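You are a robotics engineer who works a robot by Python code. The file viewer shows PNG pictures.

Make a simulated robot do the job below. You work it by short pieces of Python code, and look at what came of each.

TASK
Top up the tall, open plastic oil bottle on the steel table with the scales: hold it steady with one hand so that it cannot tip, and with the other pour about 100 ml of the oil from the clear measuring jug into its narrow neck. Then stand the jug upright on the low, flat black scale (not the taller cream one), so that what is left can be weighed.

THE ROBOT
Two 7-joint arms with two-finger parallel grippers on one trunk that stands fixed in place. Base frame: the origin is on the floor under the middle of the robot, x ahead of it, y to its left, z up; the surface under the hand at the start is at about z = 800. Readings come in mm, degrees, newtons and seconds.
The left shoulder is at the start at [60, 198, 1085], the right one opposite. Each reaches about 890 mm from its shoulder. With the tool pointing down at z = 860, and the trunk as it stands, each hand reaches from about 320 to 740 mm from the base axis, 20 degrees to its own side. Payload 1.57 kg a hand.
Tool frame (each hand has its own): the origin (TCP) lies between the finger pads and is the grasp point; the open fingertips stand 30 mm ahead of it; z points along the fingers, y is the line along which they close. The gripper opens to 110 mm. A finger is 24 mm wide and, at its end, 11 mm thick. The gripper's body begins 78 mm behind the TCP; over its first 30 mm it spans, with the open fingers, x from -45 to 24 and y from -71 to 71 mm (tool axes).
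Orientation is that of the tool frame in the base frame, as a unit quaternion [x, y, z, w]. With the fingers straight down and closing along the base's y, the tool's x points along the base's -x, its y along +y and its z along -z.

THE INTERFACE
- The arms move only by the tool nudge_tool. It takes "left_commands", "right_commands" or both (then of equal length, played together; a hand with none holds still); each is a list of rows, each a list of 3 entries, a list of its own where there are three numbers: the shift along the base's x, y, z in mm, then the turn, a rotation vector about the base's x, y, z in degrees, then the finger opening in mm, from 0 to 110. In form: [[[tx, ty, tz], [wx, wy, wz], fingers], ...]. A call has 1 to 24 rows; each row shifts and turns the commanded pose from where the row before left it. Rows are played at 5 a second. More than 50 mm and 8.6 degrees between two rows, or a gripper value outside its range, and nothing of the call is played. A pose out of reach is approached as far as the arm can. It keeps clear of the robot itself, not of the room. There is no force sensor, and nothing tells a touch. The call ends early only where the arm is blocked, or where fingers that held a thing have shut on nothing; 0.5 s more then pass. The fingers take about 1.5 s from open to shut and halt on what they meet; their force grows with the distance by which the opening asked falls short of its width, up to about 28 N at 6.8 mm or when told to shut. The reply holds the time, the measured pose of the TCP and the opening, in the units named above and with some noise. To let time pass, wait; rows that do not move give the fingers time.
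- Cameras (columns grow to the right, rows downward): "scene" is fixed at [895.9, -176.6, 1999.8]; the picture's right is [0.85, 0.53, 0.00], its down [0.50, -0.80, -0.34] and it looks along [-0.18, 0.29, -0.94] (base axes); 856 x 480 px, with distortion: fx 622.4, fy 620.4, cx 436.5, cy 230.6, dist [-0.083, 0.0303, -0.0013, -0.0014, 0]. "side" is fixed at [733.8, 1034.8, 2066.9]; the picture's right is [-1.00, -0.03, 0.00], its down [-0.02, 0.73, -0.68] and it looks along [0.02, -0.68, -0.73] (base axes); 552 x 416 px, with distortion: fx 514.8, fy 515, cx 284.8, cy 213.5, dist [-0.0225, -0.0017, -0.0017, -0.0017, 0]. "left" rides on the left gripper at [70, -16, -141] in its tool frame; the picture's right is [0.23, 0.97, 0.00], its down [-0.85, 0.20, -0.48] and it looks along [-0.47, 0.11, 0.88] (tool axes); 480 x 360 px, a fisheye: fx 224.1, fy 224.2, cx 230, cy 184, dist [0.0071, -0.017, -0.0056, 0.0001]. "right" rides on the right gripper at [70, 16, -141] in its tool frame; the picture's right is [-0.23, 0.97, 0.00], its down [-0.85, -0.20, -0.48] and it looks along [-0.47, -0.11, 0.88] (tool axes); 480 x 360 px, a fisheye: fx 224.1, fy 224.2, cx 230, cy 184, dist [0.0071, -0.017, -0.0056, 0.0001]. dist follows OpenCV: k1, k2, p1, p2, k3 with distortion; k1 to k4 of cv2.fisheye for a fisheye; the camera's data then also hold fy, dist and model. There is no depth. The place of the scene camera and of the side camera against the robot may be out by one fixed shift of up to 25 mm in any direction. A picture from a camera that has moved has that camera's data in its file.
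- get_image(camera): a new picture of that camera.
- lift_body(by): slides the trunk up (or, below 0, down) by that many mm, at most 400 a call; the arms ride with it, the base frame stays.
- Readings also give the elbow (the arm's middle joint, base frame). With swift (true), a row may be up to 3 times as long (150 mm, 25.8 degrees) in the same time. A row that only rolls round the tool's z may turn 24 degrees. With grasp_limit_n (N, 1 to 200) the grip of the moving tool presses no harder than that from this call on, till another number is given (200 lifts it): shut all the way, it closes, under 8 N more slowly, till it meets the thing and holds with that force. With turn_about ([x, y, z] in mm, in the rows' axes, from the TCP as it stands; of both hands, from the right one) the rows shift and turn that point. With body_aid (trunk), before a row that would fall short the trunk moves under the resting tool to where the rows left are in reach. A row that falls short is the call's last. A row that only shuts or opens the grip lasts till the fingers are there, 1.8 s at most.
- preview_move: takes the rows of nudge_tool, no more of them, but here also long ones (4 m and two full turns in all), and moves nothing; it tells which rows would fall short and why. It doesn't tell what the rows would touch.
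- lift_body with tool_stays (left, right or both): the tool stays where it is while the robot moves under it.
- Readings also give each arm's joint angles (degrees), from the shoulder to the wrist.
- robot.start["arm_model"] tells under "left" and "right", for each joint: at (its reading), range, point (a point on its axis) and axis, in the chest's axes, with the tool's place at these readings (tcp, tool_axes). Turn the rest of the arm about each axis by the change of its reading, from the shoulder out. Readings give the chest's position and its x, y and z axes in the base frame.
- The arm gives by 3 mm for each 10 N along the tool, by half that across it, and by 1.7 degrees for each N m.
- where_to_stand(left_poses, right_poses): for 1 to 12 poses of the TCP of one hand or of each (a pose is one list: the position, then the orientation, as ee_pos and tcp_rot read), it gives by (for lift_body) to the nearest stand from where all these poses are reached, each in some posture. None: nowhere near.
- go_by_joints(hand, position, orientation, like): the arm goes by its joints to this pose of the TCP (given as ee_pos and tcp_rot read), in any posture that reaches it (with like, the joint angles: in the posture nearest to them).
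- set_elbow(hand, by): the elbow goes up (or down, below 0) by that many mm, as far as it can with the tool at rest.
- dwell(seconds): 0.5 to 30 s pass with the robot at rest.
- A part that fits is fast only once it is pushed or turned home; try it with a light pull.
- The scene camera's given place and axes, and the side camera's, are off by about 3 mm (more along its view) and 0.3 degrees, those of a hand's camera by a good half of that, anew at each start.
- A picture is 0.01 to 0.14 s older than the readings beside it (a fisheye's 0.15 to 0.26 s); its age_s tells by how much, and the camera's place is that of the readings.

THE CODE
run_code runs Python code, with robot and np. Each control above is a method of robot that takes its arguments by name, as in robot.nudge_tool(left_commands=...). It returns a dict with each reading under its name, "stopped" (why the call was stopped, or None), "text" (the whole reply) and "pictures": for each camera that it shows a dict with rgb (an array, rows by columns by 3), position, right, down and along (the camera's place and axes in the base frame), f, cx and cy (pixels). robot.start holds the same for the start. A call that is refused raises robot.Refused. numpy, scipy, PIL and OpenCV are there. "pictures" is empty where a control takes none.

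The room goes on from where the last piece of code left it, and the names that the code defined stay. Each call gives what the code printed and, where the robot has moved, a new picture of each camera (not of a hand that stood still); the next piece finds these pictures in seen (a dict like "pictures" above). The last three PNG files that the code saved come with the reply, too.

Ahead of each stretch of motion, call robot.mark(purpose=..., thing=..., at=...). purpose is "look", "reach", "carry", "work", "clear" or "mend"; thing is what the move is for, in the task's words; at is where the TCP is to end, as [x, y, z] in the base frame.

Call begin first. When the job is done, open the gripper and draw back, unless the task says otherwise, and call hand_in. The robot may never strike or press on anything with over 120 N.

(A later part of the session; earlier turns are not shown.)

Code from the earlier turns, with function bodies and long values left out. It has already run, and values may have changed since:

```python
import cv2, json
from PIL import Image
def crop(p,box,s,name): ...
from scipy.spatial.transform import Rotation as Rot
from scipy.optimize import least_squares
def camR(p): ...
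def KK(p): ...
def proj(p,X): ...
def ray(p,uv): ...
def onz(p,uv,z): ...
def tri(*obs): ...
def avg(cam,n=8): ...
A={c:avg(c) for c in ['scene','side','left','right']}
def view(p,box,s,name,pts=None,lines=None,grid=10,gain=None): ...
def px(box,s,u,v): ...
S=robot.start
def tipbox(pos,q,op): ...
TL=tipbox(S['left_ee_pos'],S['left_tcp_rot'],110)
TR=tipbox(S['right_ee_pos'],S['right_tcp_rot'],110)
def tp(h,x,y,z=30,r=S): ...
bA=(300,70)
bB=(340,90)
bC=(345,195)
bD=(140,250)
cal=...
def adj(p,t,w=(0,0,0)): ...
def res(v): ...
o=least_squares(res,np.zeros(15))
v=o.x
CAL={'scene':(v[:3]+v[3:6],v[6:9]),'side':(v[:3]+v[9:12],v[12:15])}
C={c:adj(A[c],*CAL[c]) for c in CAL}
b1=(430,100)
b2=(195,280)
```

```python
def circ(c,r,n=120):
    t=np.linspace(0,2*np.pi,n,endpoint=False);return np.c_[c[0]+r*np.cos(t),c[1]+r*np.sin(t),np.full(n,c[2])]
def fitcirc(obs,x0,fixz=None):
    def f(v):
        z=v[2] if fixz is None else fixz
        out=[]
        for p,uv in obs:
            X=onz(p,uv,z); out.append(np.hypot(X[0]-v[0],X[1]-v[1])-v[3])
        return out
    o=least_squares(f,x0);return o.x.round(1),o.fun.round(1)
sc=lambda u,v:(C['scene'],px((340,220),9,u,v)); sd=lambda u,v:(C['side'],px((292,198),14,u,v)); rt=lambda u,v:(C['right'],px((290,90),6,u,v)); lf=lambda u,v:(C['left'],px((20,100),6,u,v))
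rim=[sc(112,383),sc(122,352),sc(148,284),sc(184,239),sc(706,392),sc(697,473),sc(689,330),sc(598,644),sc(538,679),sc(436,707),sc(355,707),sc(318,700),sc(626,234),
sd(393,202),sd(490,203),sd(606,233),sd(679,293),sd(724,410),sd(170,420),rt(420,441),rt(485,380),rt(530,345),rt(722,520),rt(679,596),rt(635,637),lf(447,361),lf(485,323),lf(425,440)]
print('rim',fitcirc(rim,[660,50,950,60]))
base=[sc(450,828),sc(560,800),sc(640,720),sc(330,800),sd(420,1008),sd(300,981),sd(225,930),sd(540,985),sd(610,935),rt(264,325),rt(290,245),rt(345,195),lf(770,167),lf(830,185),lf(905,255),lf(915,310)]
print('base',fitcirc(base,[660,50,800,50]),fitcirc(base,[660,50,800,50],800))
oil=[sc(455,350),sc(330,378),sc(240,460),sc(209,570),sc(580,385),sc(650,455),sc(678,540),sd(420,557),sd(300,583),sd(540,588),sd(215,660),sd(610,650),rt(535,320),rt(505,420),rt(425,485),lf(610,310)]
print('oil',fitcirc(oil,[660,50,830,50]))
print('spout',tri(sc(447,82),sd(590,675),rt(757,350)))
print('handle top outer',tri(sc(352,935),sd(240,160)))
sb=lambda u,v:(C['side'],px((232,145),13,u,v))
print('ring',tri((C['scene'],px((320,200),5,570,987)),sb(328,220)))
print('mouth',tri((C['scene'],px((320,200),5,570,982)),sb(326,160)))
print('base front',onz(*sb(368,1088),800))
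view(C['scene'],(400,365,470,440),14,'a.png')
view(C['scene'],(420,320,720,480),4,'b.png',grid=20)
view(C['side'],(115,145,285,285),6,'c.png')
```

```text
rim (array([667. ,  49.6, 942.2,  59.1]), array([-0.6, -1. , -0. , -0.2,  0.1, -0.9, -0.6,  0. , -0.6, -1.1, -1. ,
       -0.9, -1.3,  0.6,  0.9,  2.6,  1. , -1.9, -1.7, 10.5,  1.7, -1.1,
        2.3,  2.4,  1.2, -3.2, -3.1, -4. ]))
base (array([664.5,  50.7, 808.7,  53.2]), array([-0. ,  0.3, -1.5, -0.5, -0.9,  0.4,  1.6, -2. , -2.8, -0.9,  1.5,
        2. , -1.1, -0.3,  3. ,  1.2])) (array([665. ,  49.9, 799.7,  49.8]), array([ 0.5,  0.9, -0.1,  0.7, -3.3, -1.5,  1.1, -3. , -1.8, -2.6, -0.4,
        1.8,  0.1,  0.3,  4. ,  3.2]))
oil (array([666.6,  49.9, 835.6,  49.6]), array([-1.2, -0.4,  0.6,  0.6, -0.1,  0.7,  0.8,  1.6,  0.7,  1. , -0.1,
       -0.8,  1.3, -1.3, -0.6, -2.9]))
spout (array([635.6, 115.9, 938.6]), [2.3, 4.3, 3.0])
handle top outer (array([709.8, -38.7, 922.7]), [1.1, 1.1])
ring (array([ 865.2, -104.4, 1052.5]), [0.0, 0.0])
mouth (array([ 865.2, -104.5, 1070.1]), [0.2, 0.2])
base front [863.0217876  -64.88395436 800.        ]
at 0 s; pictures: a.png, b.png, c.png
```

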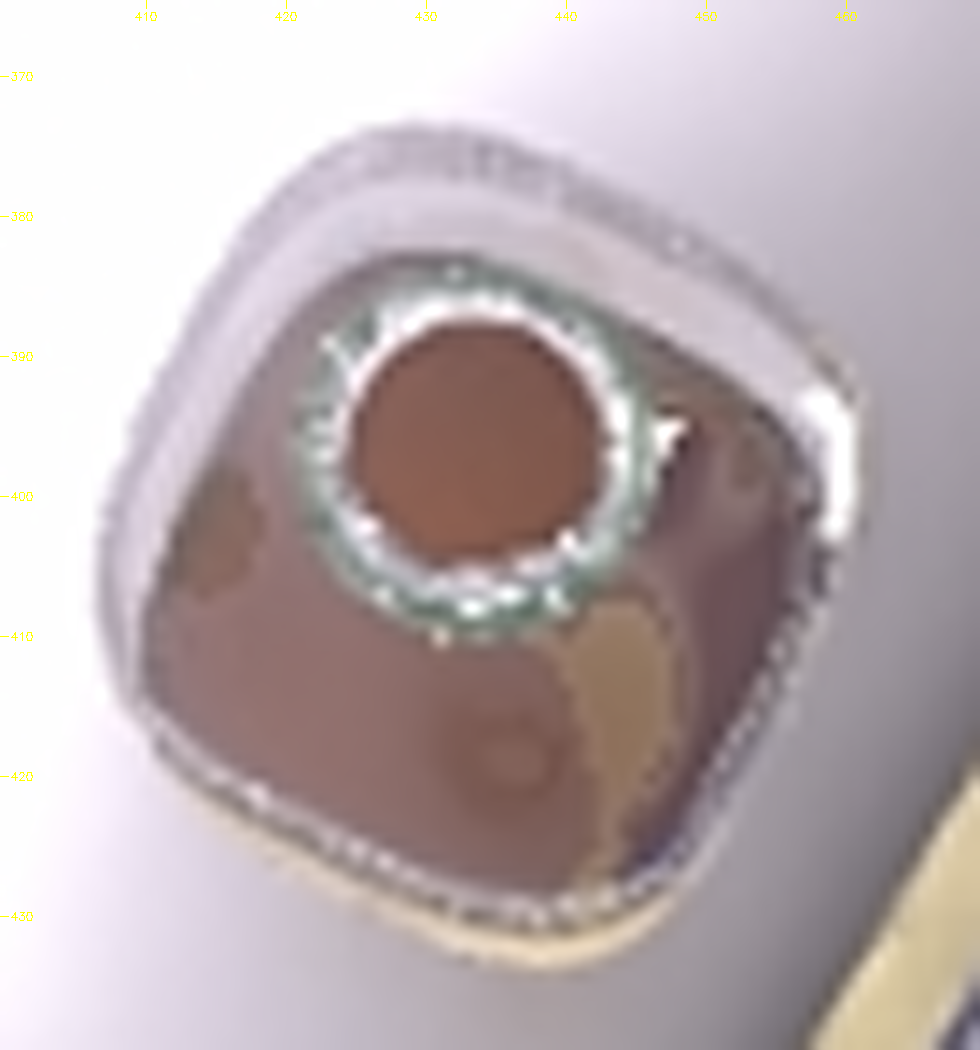

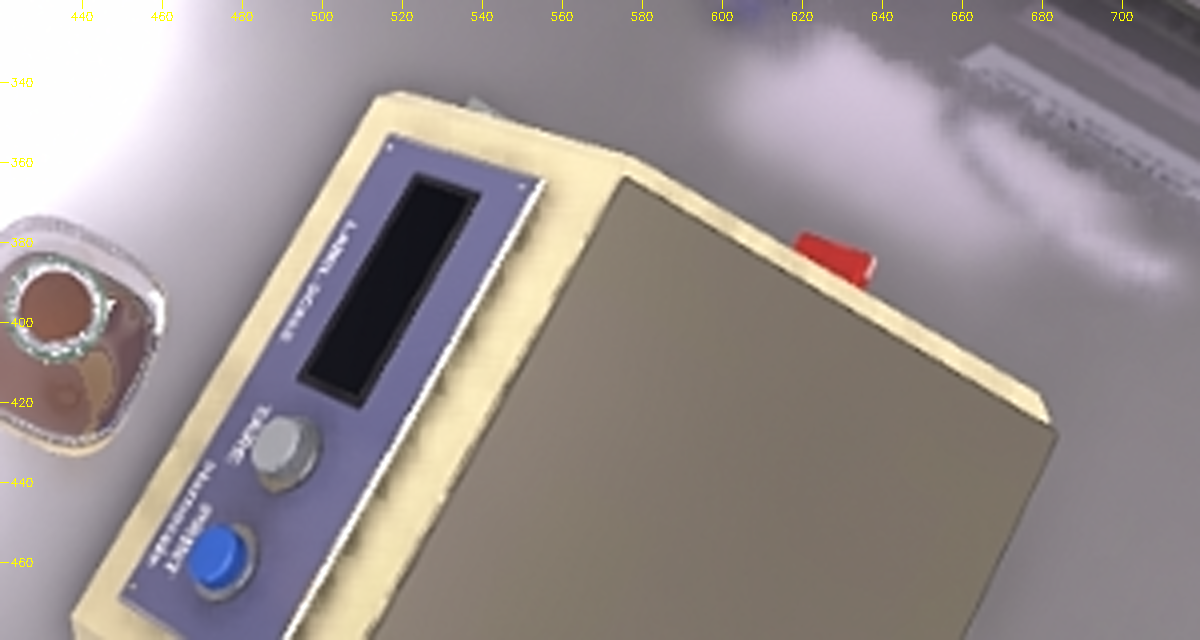

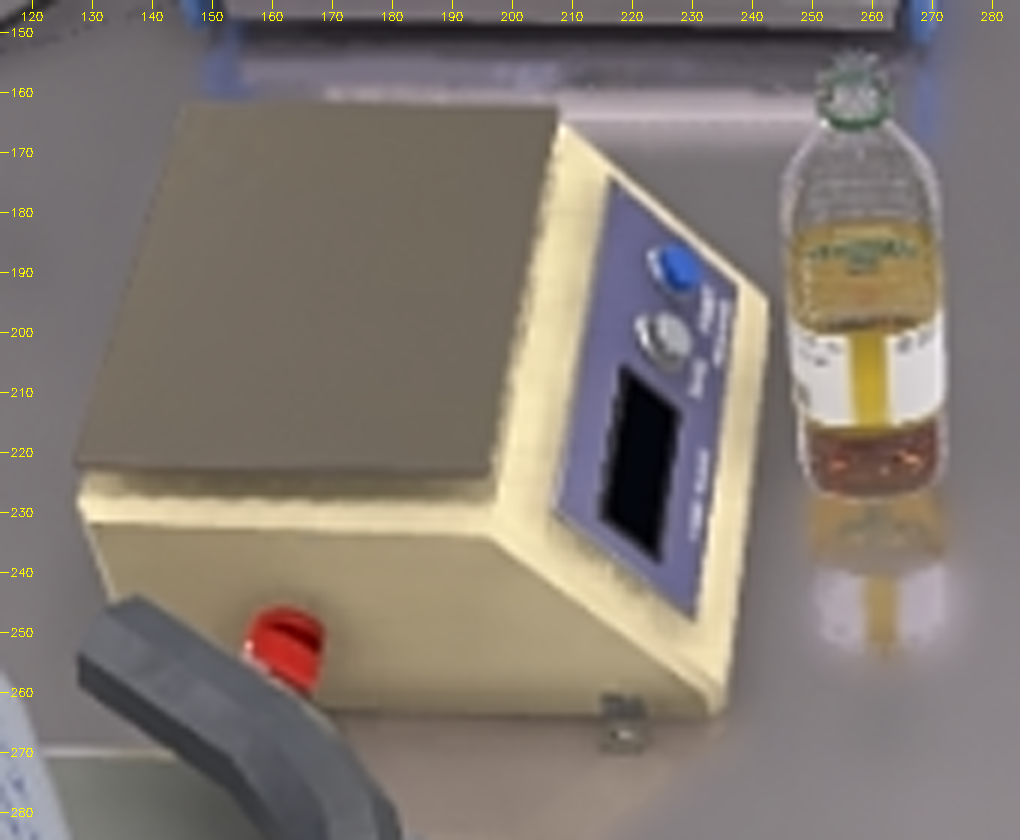

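```python
AM=S['arm_model']
def fk(h,q,chest=None):
    m=AM[h]; chest=np.array(S['chest position'] if chest is None else chest); CA=np.array(S['chest axes']).T
    R=np.eye(3);t=np.zeros(3);pts=[]
    for i in range(7):
        a=np.array(m['axis'][i]);p=np.array(m['point'][i])
        pts.append(R@p+t)
        Ri=Rot.from_rotvec(a/np.linalg.norm(a)*np.radians(q[i]-m['at'][i])).as_matrix()
        t=R@(p-Ri@p)+t;R=R@Ri
    return CA@(R@np.array(m['tcp'])+t)+chest, CA@R@np.array(m['tool_axes']).T, np.array(pts)@CA.T+chest
def ik(h,pos,R,q0,chest=None,w=.02):
    rg=np.array(AM[h]['range']);q0=np.clip(q0,rg[:,0]+1.1,rg[:,1]-1.1)
    def f(q):
        p,Rq,_=fk(h,q,chest)
        return np.r_[p-pos,np.degrees(Rot.from_matrix(Rq@R.T).as_rotvec())*4,w*(q-q0)]
    o=least_squares(f,q0,bounds=(rg[:,0]+1,rg[:,1]-1));return o.x.round(1),round(np.linalg.norm(o.fun[:6]),1)
def Rz(a):return Rot.from_euler('z',a,degrees=True).as_matrix()
def Ry(a):return Rot.from_euler('y',a,degrees=True).as_matrix()
def Rx(a):return Rot.from_euler('x',a,degrees=True).as_matrix()
R0=np.diag([-1.,1,-1])
def toolR(az,pitch,roll=0): return Rz(az)@Ry(pitch-90)@R0@Rz(roll)
# jug frame: x = spout dir, z up, origin base centre
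def jugR(az,tilt): return Rz(az)@Ry(tilt)
J0=np.array([666,50,800.]);LIP=np.array([73,0,140.])
for phi in (10,20,30):
    Rg=toolR(25,phi);pg=J0+jugR(115,0)@[-96,0,88]
    Rjt=jugR(115,0).T@Rg;pjt=np.array([-96,0,88.])
    q,e=ik('right',pg,Rg,S['right_joint angles']);print(phi,'grasp',pg.round(),q,e)
    for az in (90,100,110,120):
        out=[]
        for tl in (0,30,55,65,78):
            Rj=jugR(az,tl);lip=np.array([865,-104.5,1083])-Rz(az)@[5+max(0,55-tl)*.8,0,0]
            p=lip+Rj@(pjt-LIP);R=Rj@Rjt;w=p-R[:,2]*243
            out.append((int(np.linalg.norm(w-[60,-198,1085])),int(np.linalg.norm(w-[60,-198,1030]))))
        print('  ',az,out,p.round(),ik('right',p,R,q))
for az in(0,-5,-10):
  for pit in (0,8):
    R=toolR(az,pit,180);p=np.array([865,-104.5,970])-R[:,2]*10;w=p-R[:,2]*243
    print('left',az,pit,int(np.linalg.norm(w-[60,198,1085])),int(np.linalg.norm(w-[60,198,1030])),ik('left',p,R,[-29,70,-27,30,0,-30,160]),ik('left',p,R,[-29,70,-27,30,0,-30,-160]))
print('crate corner',tri((C['scene'],(417,122)),(C['side'],(374,329))))
print('table edge',onz(C['scene'],(300,328),800),onz(C['side'],(355,260),800),onz(C['right'],(230,118),800))
print('cream',tri((C['scene'],px((420,320),4,625,177)),(C['side'],px((115,145),6,490,473))),tri((C['scene'],px((420,320),4,380,96)),(C['side'],px((115,145),6,727,690))))
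bo=[(100,540),(130,440),(200,310),(290,180),(350,138),(430,122),(520,140),(620,185),(720,250),(810,335),(860,410),(862,480),(840,570),(790,690),(730,800),(670,875),(560,915),(460,910),(350,862),(240,800),(150,735),(105,640)]
B=np.array([onz(C['scene'],px((400,365),14,*b),995) for b in bo]);print((B[:,:2]-[865,-104.5]).round(1).tolist())
```

```text
10 grasp [707. -37. 888.] [ -5.9  57.6  -6.3 102.2 -22.9 -54.9  -5.7] 0.0
   90 [(579, 580), (576, 586), (580, 595), (584, 600), (589, 607)] [ 865. -196. 1237.] (array([-41.7,  65.6, -75.9,  61.5, -17.4,  -7. , -18.4]), np.float64(0.0))
   100 [(628, 630), (616, 625), (605, 619), (603, 618), (600, 617)] [ 881. -194. 1237.] (array([-28.8,  54.1, -49.9,  56.9, -28.4, -11.8, -32.1]), np.float64(0.0))
   110 [(682, 683), (662, 671), (638, 651), (630, 645), (619, 636)] [ 896. -190. 1237.] (array([-15.3,  53.4, -32.1,  46.5, -67.6, -16.3,  -6.5]), np.float64(0.0))
   120 [(738, 739), (712, 720), (676, 689), (664, 678), (646, 662)] [ 911. -183. 1237.] (array([ -7. ,  68.6, -53.6,  17.9, -75.7, -32.1,  28.5]), np.float64(0.3))
20 grasp [707. -37. 888.] [ -9.8  52.8  -8.3 102.7 -21.1 -40.6  -3.6] 0.0
   90 [(590, 595), (590, 602), (597, 613), (601, 618), (606, 624)] [ 865. -196. 1237.] (array([ -12.3,   49.7,    2.3,   53.5,   65.4,  -37.3, -161.6]), np.float64(0.1))
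   100 [(639, 644), (624, 636), (613, 629), (611, 628), (607, 625)] [ 881. -194. 1237.] (array([-35.8,  62.9, -66.4,  53.1, -29.6,  -0.9, -14.3]), np.float64(0.0))
   110 [(692, 696), (665, 677), (638, 653), (629, 646), (617, 634)] [ 896. -190. 1237.] (array([-21. ,  54.2, -35.9,  47.6, -43.2,  -4. , -27.3]), np.float64(0.0))
   120 [(746, 750), (711, 721), (669, 684), (655, 671), (635, 652)] [ 911. -183. 1237.] (array([-17.3,  62.6, -51. ,  34.4, -79.2, -20.4,  23.7]), np.float64(0.1))
30 grasp [707. -37. 888.] [-12.8  49.5  -9.2 100.4 -20.9 -25.   -1.4] 0.0
   90 [(611, 619), (612, 628), (622, 639), (626, 644), (632, 649)] [ 865. -196. 1237.] (array([ -21.8,   58.5,  -15.4,   40. ,   88.5,  -42.8, -171. ]), np.float64(3.1))
   100 [(658, 666), (642, 656), (630, 648), (628, 646), (624, 642)] [ 881. -194. 1237.] (array([ -18.9,   55.1,  -14.1,   43.7,   86. ,  -30.5, -171. ]), np.float64(1.0))
   110 [(709, 716), (677, 691), (647, 664), (637, 655), (625, 643)] [ 896. -190. 1237.] (array([-26.8,  60.1, -47.6,  42.6, -44.4,   7.7, -14.8]), np.float64(0.0))
   120 [(761, 768), (717, 730), (670, 687), (655, 672), (634, 651)] [ 911. -183. 1237.] (array([-10.5,  56.8, -11.1,  35.7, -46.4,   6.7, -43.7]), np.float64(0.1))
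left 0 0 639 632 (array([-25.3,  93.8,  -4.7,  29.8,  42.4, -39.7, 129.9]), np.float64(0.0)) (array([ -47.3,  116.5, -104. ,   47.3,   89.7,   -6.4, -171. ]), np.float64(23.9))
left 0 8 636 632 (array([-25.3,  88.9,  -1.4,  33.3,  53.2, -35.4, 117.9]), np.float64(0.0)) (array([ -42.7,  110.2, -100.1,   33.3,    2.3,   12.5,  -91.1]), np.float64(0.0))
left -5 0 630 622 (array([-26.5,  89.2, -12.1,  38.7,  36.1, -37. , 143.5]), np.float64(0.0)) (array([ -44.7,  116.1, -104.7,   43.6,   89.1,   -7.8, -171. ]), np.float64(7.6))
left -5 8 627 622 (array([-27.6,  84.9, -11.9,  41.1,  48.2, -29.7, 132.4]), np.float64(0.0)) (array([ -45. ,  111.2, -100.9,   41.1,   28.5,    2.2, -116.3]), np.float64(0.1))
left -10 0 623 615 (array([-26.7,  86.5, -16.1,  43.7,  26.1, -34.9, 155.9]), np.float64(0.0)) (array([ -42.6,  101.3,  -69.3,   43.7,   51.5,  -21.9, -171. ]), np.float64(0.1))
left -10 8 620 615 (array([-29.5,  82.9, -20.1,  45.7,  37. , -25. , 149.8]), np.float64(0.0)) (array([ -43. ,   94.9,  -62.5,   45.7,   42.4,  -13.8, -171. ]), np.float64(0.1))
crate corner (array([541.6, 350.1, 890.5]), [0.0, 0.0])
table edge [ 563.2466411  -111.57344367  800.        ] [562.43769176  57.42599318 800.        ] [ 563.11842205 -201.66367685  800.        ]
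cream (array([1030.4,   69. ,  968.5]), [0.9, 0.9]) (array([929.2,  78. , 816.4]), [2.0, 2.0])
[[-33.3, -25.7], [-36.4, -14.7], [-37.5, 1.6], [-36.7, 19.2], [-33.5, 26.7], [-26.8, 33.0], [-17.1, 36.6], [-4.8, 38.3], [8.6, 38.0], [22.1, 35.3], [31.1, 31.1], [35.3, 24.7], [38.4, 15.0], [40.4, 0.9], [41.0, -12.8], [39.6, -23.1], [31.5, -33.1], [21.9, -38.5], [8.9, -40.5], [-5.0, -41.3], [-17.2, -40.6], [-27.0, -34.6]]
at 0 s; pictures: none, as the robot has not moved
```

```python
from scipy.interpolate import CubicSpline, PchipInterpolator
from scipy.spatial.transform import Slerp
last=S
CMD={h:[np.array(S[h+'_ee_pos'],float),Rot.from_quat(S[h+'_tcp_rot']).as_matrix()] for h in('left','right')}
def pose(r,h): return np.array(r[h+'_ee_pos'],float),Rot.from_quat(r[h+'_tcp_rot']).as_matrix()
def ease(n,a=.25):
    t=np.linspace(0,1,n*50+1);v=np.minimum(1,np.minimum(t,1-t)/a);s=np.cumsum(v);s=(s-s[0])/(s[-1]-s[0]);return s[50::50]
def rows_of(h,path,start=None):
    p,R=CMD[h] if start is None else start;rows=[]
    for p1,R1,g in path:
        rows.append([[round(float(x),3) for x in p1-p],[round(float(x),3) for x in np.degrees(Rot.from_matrix(R1@R.T).as_rotvec())],float(g)]);p,R=p1,R1
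    return rows
def bez(P,s):
    P=[np.array(x,float) for x in P]
    while len(P)>1:P=[a*(1-s)+b*s for a,b in zip(P,P[1:])]
    return P[0]
def mkpath(h,p1,R1,g0,g1,n,via=()):
    p0,Ra=CMD[h];sl=Slerp([0,1],Rot.from_matrix([Ra,R1]))
    return [(bez([p0,*via,p1],s),sl(min(s,1)).as_matrix(),g0+(g1-g0)*s) for s in ease(n)]
def stat(rows): return max(np.linalg.norm(r[0]) for r in rows),max(np.linalg.norm(r[1]) for r in rows)
def play(left=None,right=None,**kw):
    global last
    a={}
    if left:a['left_commands']=rows_of('left',left)
    if right:a['right_commands']=rows_of('right',right)
    r=robot.nudge_tool(**a,**kw);last=r
    for h,pa in(('left',left),('right',right)):
        if pa:
            CMD[h]=[pa[-1][0].copy(),pa[-1][1].copy()]
            p,R=pose(r,h);print(h,'at',p,'err',(p-CMD[h][0]).round(1),np.degrees(Rot.from_matrix(R@CMD[h][1].T).as_rotvec()).round(1),'open',r[h+'_opening'],'q',r[h+'_joint angles'],'elb',r[h+'_elbow'])
    print('t',r['clock'],'stopped',r['stopped'],'chest',r['chest position'])
    if r['stopped']:print(r['text'])
    return r
def prev(left=None,right=None):
    a={}
    if left:a['left_commands']=rows_of('left',left)
    if right:a['right_commands']=rows_of('right',right)
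    r=robot.preview_move(**a);print([stat(v) for v in a.values()],r['text']);return r
Rg=toolR(25,20);pg=np.array([707,-37,888.])
pre=pg-Rg[:,2]*95
path=mkpath('right',pre,Rg,110,60,13,via=[pre-Rg[:,2]*70])
r=prev(right=path);print(r.keys())
```

```text
[(np.float64(29.717171349238473), np.float64(7.581749534243399))] every row is in reach
dict_keys(['stopped', 'text', 'every row is in reach', 'pictures'])
at 0 s; pictures: scene, side
```

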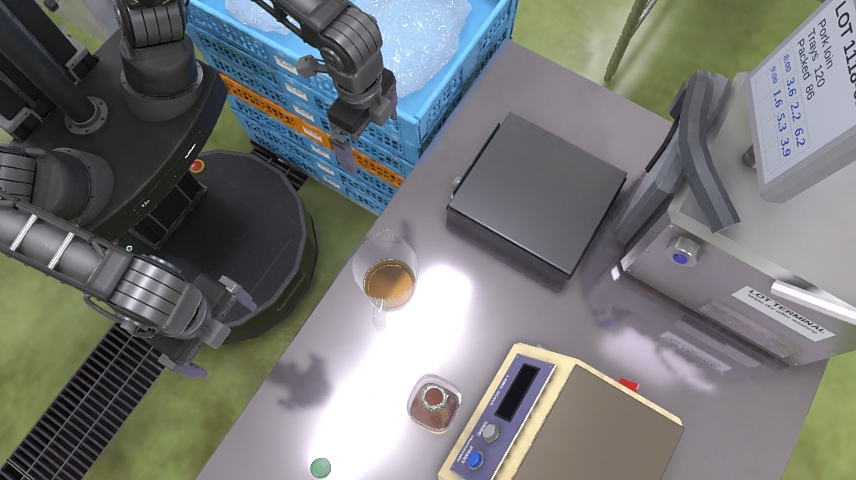

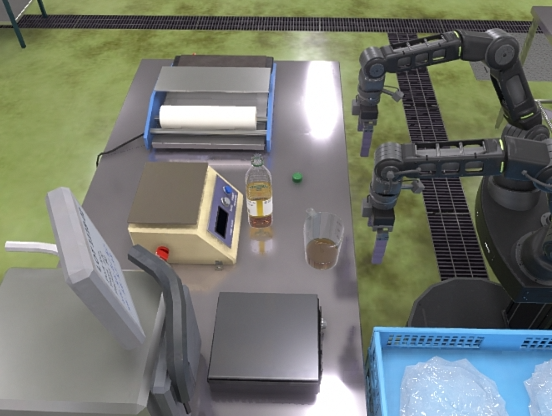

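```python
A0={c:avg(c,24) for c in ['scene','side']}
robot.mark(purpose='reach',thing='clear measuring jug',at=pg.tolist())
play(right=path)
def cams(names=('scene','side','right'),n=8):
    D={}
    for c in names:
        p=avg(c,n);D[c]=adj(p,*CAL[c]) if c in CAL else p
    return D
C1=cams()
view(C1['right'],(150,70,400,250),5,'a.png',grid=20)
```

```text
right at [625.9 -74.5 921.4] err [-0.2  0.2  0.9] [0.  0.1 0.3] open 60.2 q [-29.6, 43.1, -32.1, 124.0, -25.0, -52.7, 9.9] elb [271.0, -173.9, 1309.4]
t 3.5 stopped None chest [2.3, 0.2, 1084.4]
at 4 s; pictures: scene, right, side, a.png
```

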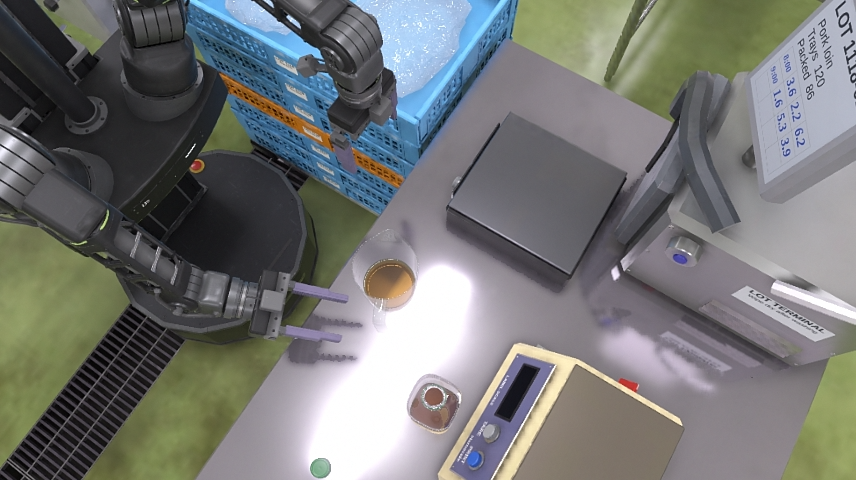

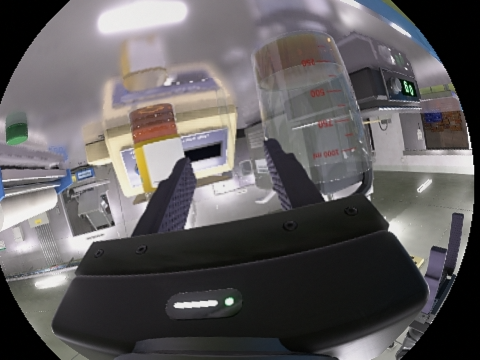

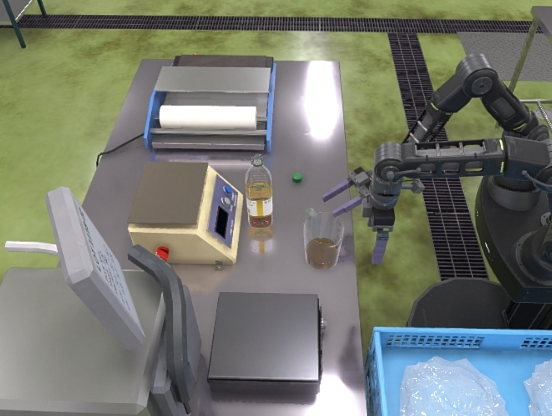

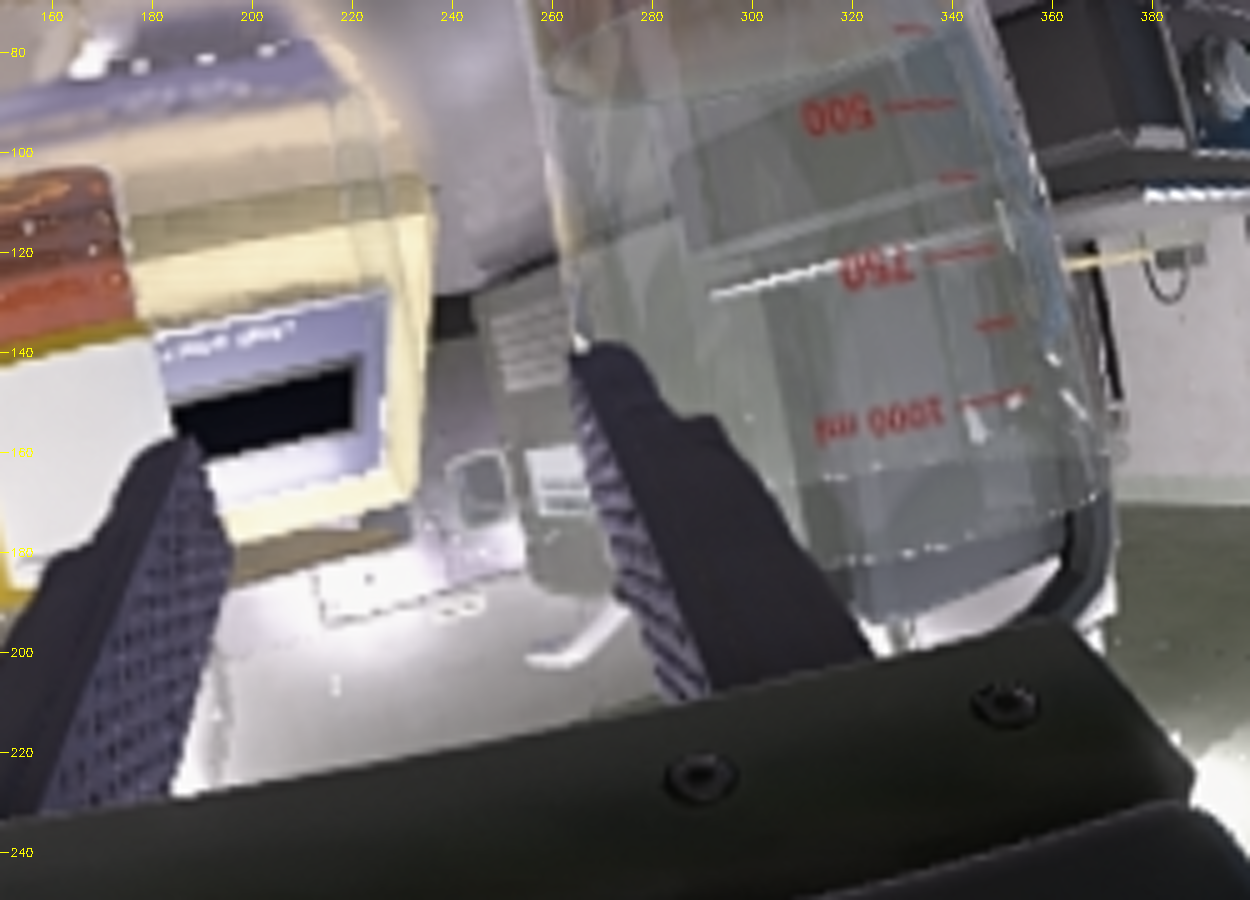

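```python
C1['right']=avg('right',30)
def rect(p,O,ex,ey,xr,yr,s,name,gain=None,hp=None,grid=10,marks=None,gamma=None):
    xs=np.arange(xr[0],xr[1],np.sign(xr[1]-xr[0])/s);ys=np.arange(yr[1],yr[0],-1/s)
    X,Y=np.meshgrid(xs,ys);W=np.array(O,float)+X.reshape(-1,1)*np.array(ex)+Y.reshape(-1,1)*np.array(ey)
    if p['model']=='fisheye': uv=proj(p,W)
    else:
        c=(W-p['position'])@camR(p).T;x=c[:,0]/c[:,2];y=c[:,1]/c[:,2];k=p['dist'];r2=x*x+y*y;f=1+k[0]*r2+k[1]*r2**2
        uv=np.c_[p['f']*(x*f+2*k[2]*x*y+k[3]*(r2+2*x*x))+p['cx'],p['fy']*(y*f+k[2]*(r2+2*y*y)+2*k[3]*x*y)+p['cy']]
    uv=uv.reshape(*X.shape,2).astype(np.float32)
    im=cv2.remap((p['flt'] if 'flt' in p else p['rgb']).astype(np.float32),uv[...,0],uv[...,1],cv2.INTER_CUBIC)
    raw=im.copy()
    if hp: im=128+(im-cv2.GaussianBlur(im,(0,0),hp[0]*s))*hp[1]
    if gain: im=(im-gain[0])*255/(gain[1]-gain[0])
    if gamma: im=255*(im.clip(0,255)/255)**gamma
    im=im.clip(0,255).astype(np.uint8).copy()
    U=lambda x:int(round(abs(x-xr[0])*s));V=lambda y:int(round((yr[1]-y)*s))
    for x in range(int(np.ceil(min(xr)/grid)*grid),int(max(xr)),grid):
        cv2.line(im,(U(x),0),(U(x),8),(255,255,0),1);cv2.putText(im,str(x),(U(x)-12,20),0,.36,(255,255,0),1)
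        for y in range(int(np.ceil(yr[0]/grid)*grid),int(yr[1]),grid): cv2.circle(im,(U(x),V(y)),1,(0,200,255),-1)
    for y in range(int(np.ceil(yr[0]/grid)*grid),int(yr[1]),grid):
        cv2.putText(im,str(y),(4,V(y)+4),0,.38,(255,255,0),1)
    if marks is not None:
        for x,y in marks: cv2.circle(im,(U(x),V(y)),2,(255,0,0),-1)
    if name:Image.fromarray(im).save(name)
    return raw
e115=Rz(115)[:,0];EZ=np.array([0,0,1.])
rect(C1['right'],J0,e115,EZ,(95,-125),(-15,165),5,'a.png')
_=rect(C1['right'],J0,e115,EZ,(-30,-125),(10,160),7,'b.png',hp=(4,6))
```

```text
at 4 s; pictures: a.png, b.png
```

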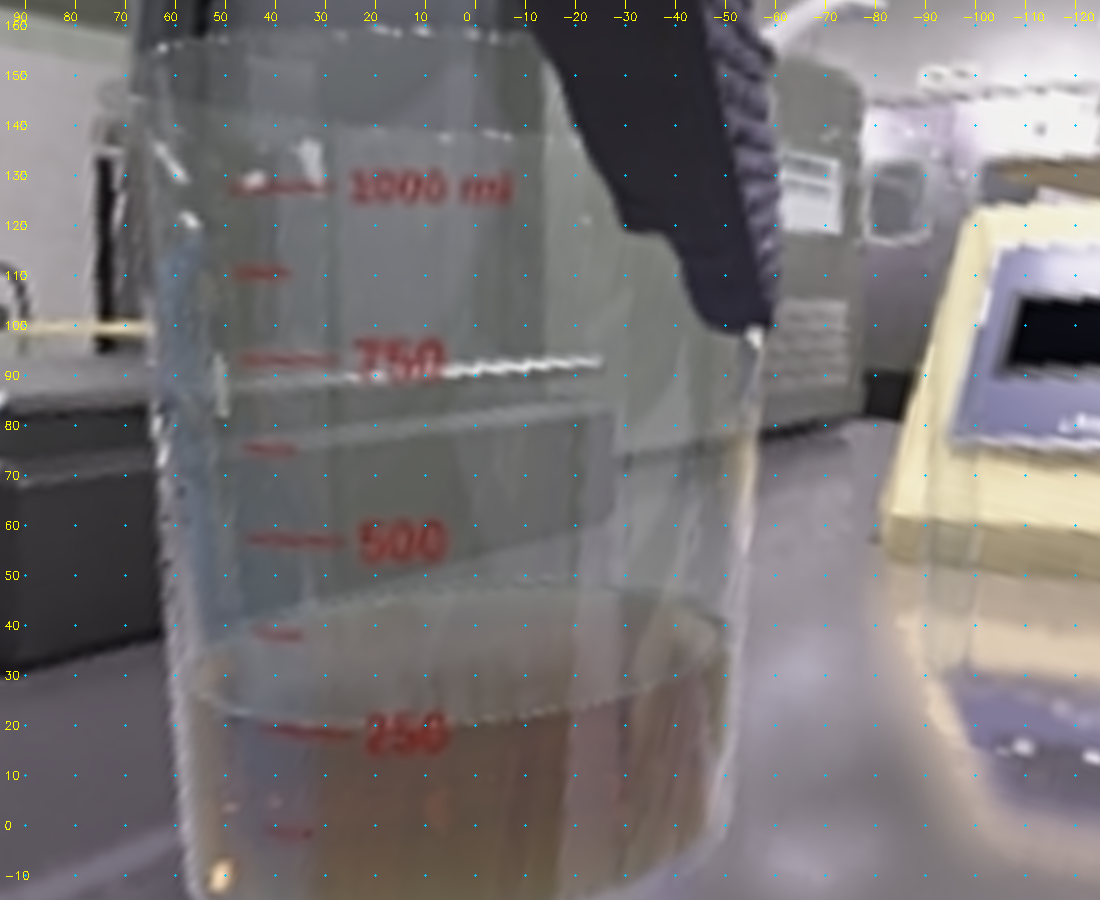

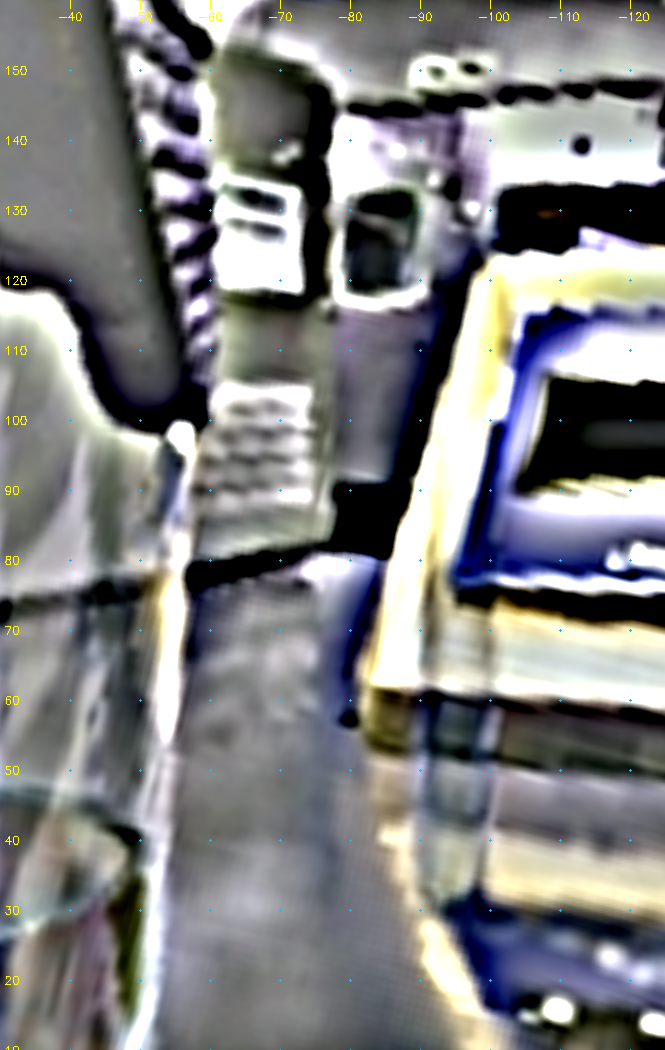

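```python
pr=C1['right']
def fromrect(x,z): return proj(pr,J0+e115*x+EZ*z)[0]
def a2(u,v): return fromrect(95-u/5,165-v/5)
rr=lambda u,v:(pr,a2(u,v))
rim2=rim[:19]+[rr(160,48),rr(325,32),rr(375,30),rr(422,31),rr(472,35),rr(510,40),rr(405,131),rr(452,134),rr(495,135),rr(140,98)]
def fitc2(obs,x0):
    def f(v):
        Pc=circ(v[:3],v[3],1440);out=[];cache={}
        for p,uv in obs:
            if id(p) not in cache: cache[id(p)]=proj(p,Pc)
            Q=cache[id(p)];i=np.argmin(np.linalg.norm(Q-uv,axis=1));t=Q[(i+1)%1440]-Q[i-1];t/=np.linalg.norm(t);d=np.array(uv)-Q[i]
            out.append(t[0]*d[1]-t[1]*d[0])
        return out
    o=least_squares(f,x0,loss='soft_l1',f_scale=.5);return o.x.round(1),o.fun.round(1)
print('rim',fitc2(rim2,[667,49.6,942,59]))
oil2=oil+[rr(192,678),rr(260,710),rr(360,721),rr(470,722),rr(560,712),rr(660,685),rr(722,635),rr(680,600),rr(550,583),rr(400,595),rr(300,618)]
print('oil',fitc2(oil2,[667,49.6,835,49.6]))
def axd(o,c):
    p,uv=o;d=ray(p,uv);w=np.array(c)-p['position'][:2];t=w@d[:2]/(d[:2]@d[:2]);X=p['position']+t*d;return round(np.linalg.norm(X[:2]-c),1),round(X[2]-800,1)
JC=[666.5,50]
print('left sil',[axd(rr(*a),JC) for a in [(181,800),(170,650),(160,520),(150,380),(143,250)]])
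print('right sil',[axd(rr(*a),JC) for a in [(731,790),(742,650),(752,530),(759,430),(764,350)]])
def oncone(o,c,rf):
    p,uv=o;d=ray(p,uv);ts=np.linspace(100,400,6001);X=p['position']+ts[:,None]*d
    e=np.linalg.norm(X[:,:2]-c,axis=1)-rf(X[:,2]-800);i=np.argmax(e<0);return X[i]
rf=lambda z:50.3+z*(59-50.3)/141
for ml,a in [(125,(290,833)),(250,(300,733)),(375,(280,635)),(500,(290,541)),(625,(272,449)),(750,(285,359)),(875,(263,272)),(1000,(285,186)),('oil',(300,716))]:
    print(ml,oncone(rr(*a),JC,rf).round(1))
_=rect(pr,J0,e115,EZ,(-45,-125),(20,150),8,'a.png',gamma=2.5)
_=rect(pr,J0,e115,EZ,(95,15),(95,170),12,'b.png',gain=(40,200))
_=rect(pr,J0,e115,EZ,(70,-60),(-40,60),8,'c.png',gain=(50,170))
```

```text
rim (array([667.5,  49.3, 946. ,  58.4]), array([-0.2, -0.4,  0. , -0.1,  0.2, -0.2, -0.2,  0.5,  0.2, -0. ,  0. ,
        0.1, -0.7, -0.7, -0.6,  0. , -0.1, -0.5, -0.4, -1. , -0.2, -0.5,
       -0.5, -0.2,  0.3, -0.3, -0.3, -0.2, -3.7]))
oil (array([666.4,  50.2, 836.6,  49.3]), array([-0.8, -0.3,  0.3,  0.4, -0.2,  0.3,  0.5,  0.3,  0.2,  0.2,  0. ,
       -0.3,  0.2, -0.7, -0.3, -1.2,  0.6, -0.8, -0.7,  0. ,  0.4,  0.4,
       -0.3,  0.1,  0.4,  0. , -0.4]))
left sil [(np.float64(51.8), np.float64(14.9)), (np.float64(53.6), np.float64(42.3)), (np.float64(55.1), np.float64(65.7)), (np.float64(56.7), np.float64(90.8)), (np.float64(57.7), np.float64(113.8))]
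right sil [(np.float64(50.6), np.float64(4.6)), (np.float64(52.9), np.float64(33.4)), (np.float64(54.9), np.float64(58.0)), (np.float64(56.3), np.float64(78.4)), (np.float64(57.4), np.float64(94.8))]
125 [615.6  42.2 819.5]
250 [615.1  39.3 836.1]
375 [613.6  42.1 851.7]
500 [613.2  39.2 867. ]
625 [611.8  41.7 881.5]
750 [611.5  38.4 895.7]
875 [610.1  41.6 909.3]
1000 [610.2  36.8 922.6]
oil [614.9  39.1 838.9]
at 4 s; pictures: a.png, b.png, c.png
```

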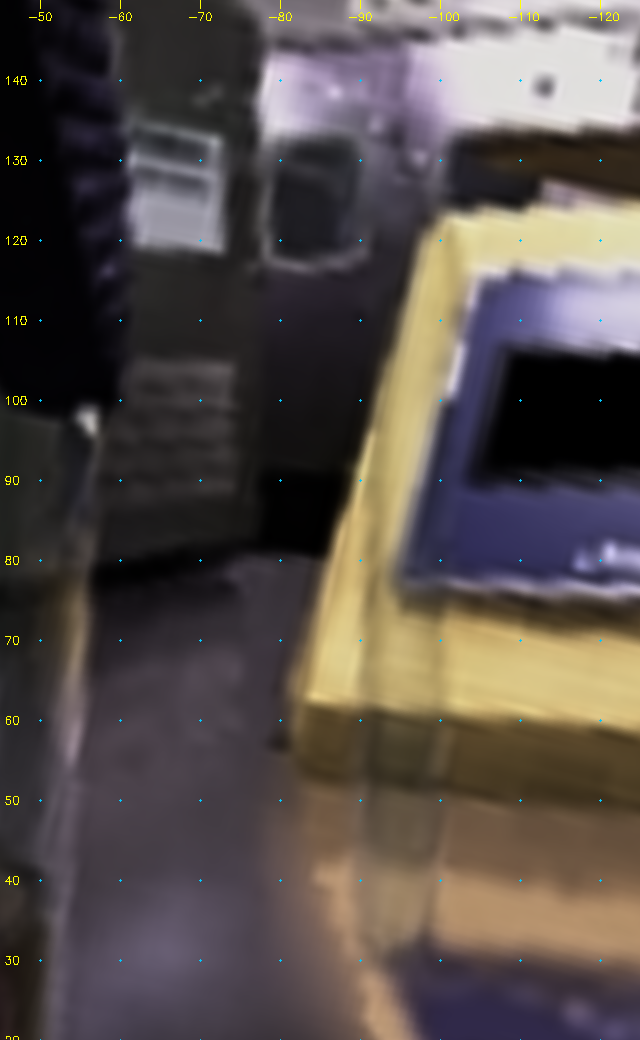

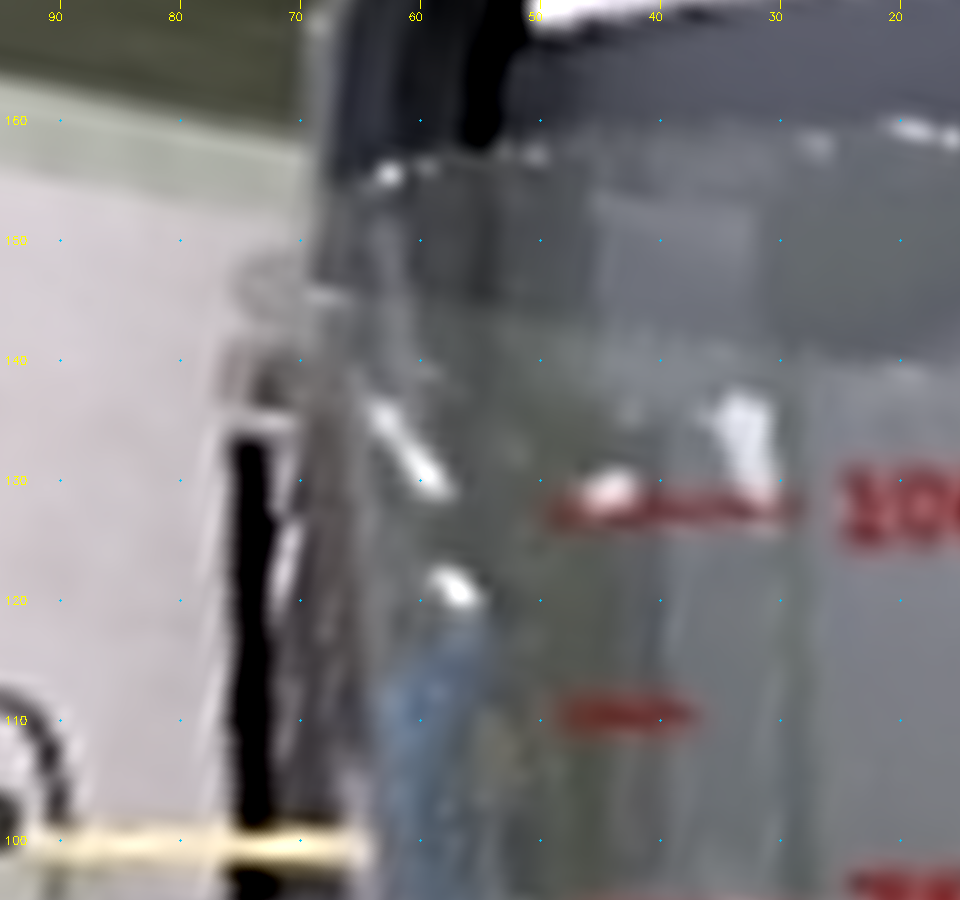

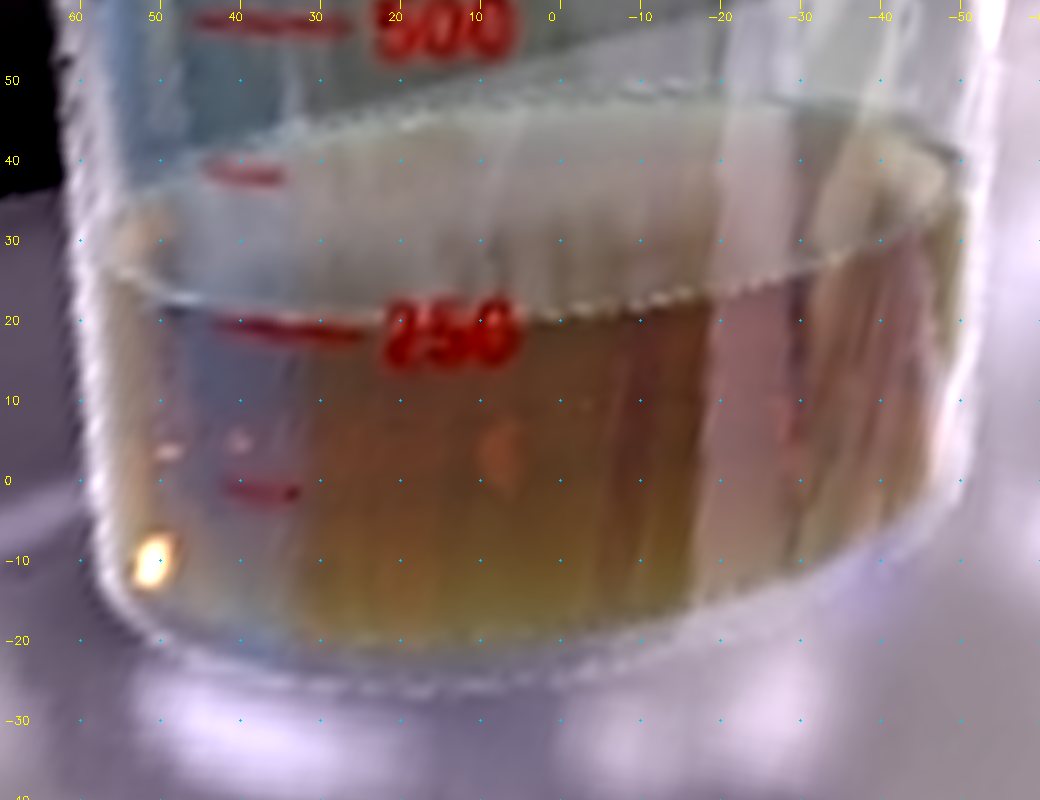

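```python
C0={c:adj(A0[c],*CAL[c]) for c in CAL}
J0=np.array([666.7,49.8,800.]);e205=Rz(205)[:,0]
th=np.linspace(0,6.283,60)
_=rect(C0['scene'],J0+[0,0,146],e115,e205,(-115,90),(-70,70),5,'a.png',hp=(5,4),marks=np.c_[59.5*np.cos(th),59.5*np.sin(th)])
_=rect(C0['scene'],J0+[0,0,133],e115,e205,(-125,-35),(-35,35),10,'b.png',gain=(150,255))
_=rect(C0['side'],J0+[0,0,146],e115,e205,(-125,95),(-70,70),5,'c.png',hp=(8,4),marks=np.c_[59.5*np.cos(th),59.5*np.sin(th)])
```

```text
at 4 s; pictures: a.png, b.png, c.png
```

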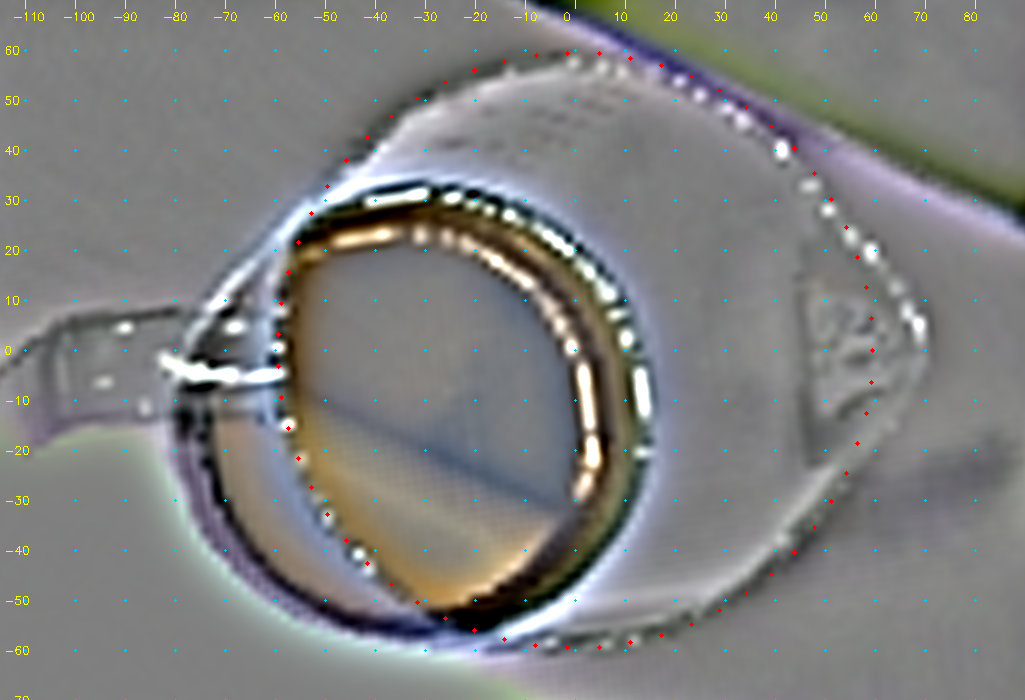

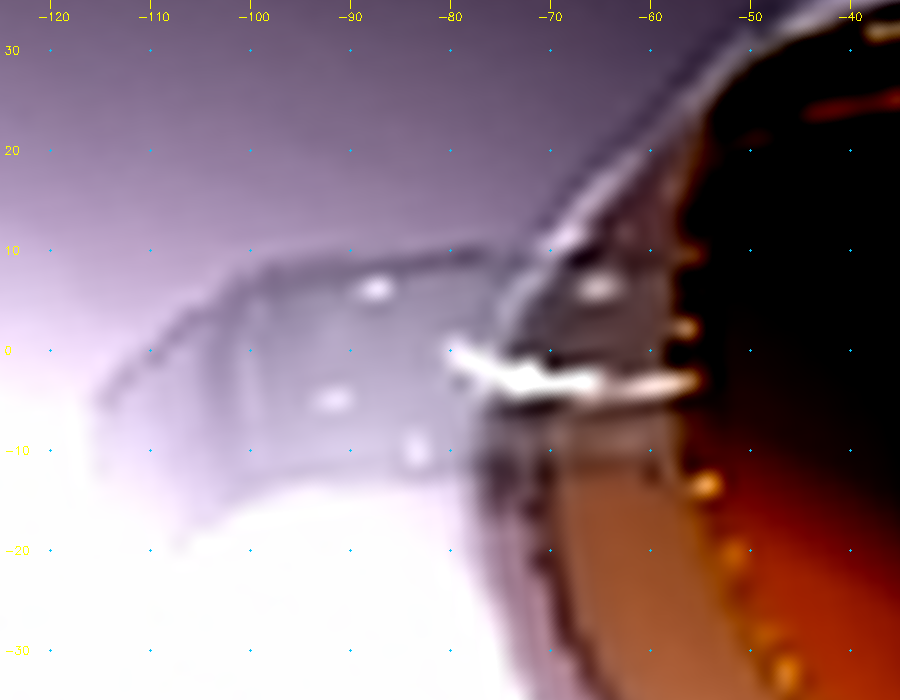

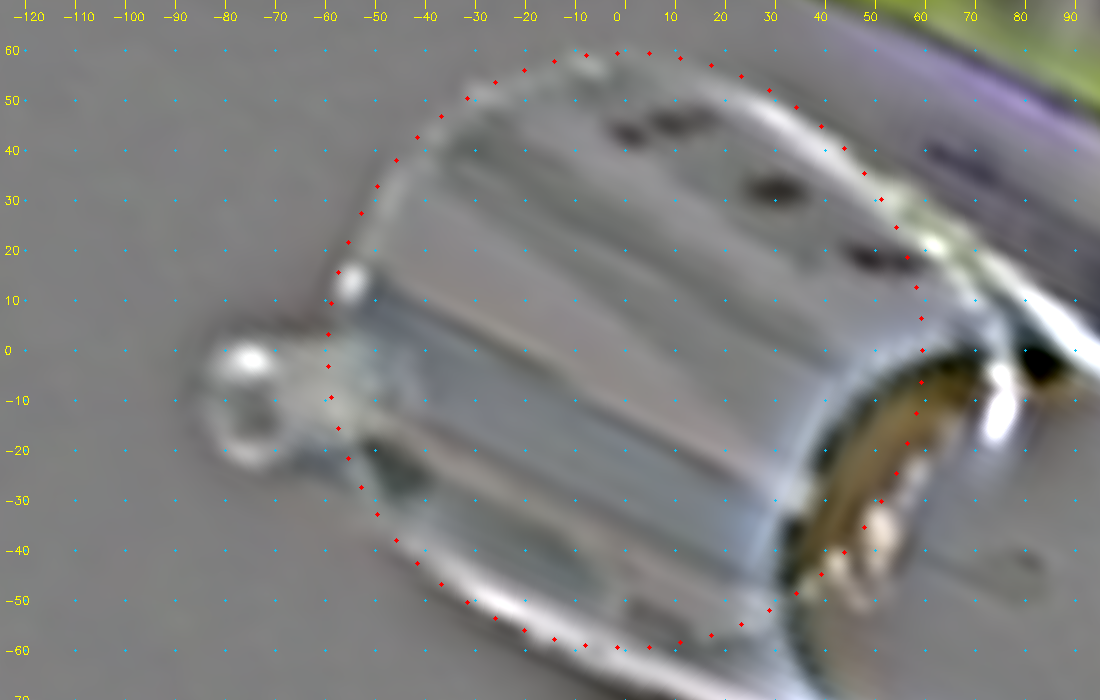

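```python
AZ0=115.5
Rg=toolR(AZ0-90,20);pg=J0+Rz(AZ0)@[-95.8,0,85]
robot.mark(purpose='reach',thing='clear measuring jug',at=pg.tolist())
path=mkpath('right',pg,Rg,28,28,9)
play(right=path)
C2=cams(n=12)
_=rect(C2['right'],J0,e115,EZ,(95,-125),(-25,165),5,'a.png')
view(C2['scene'],(300,215,440,355),7,'b.png')
```

```text
right at [707.8 -36.1 884.6] err [-0.1  0.6 -0.4] [-0.1  0.4  0. ] open 27.9 q [-26.0, 57.0, -28.1, 102.8, -23.9, -45.8, 14.8] elb [314.6, -146.7, 1252.6]
t 5.6 stopped None chest [2.6, 0.3, 1084.3]
at 6 s; pictures: scene, right, side, a.png, b.png
```

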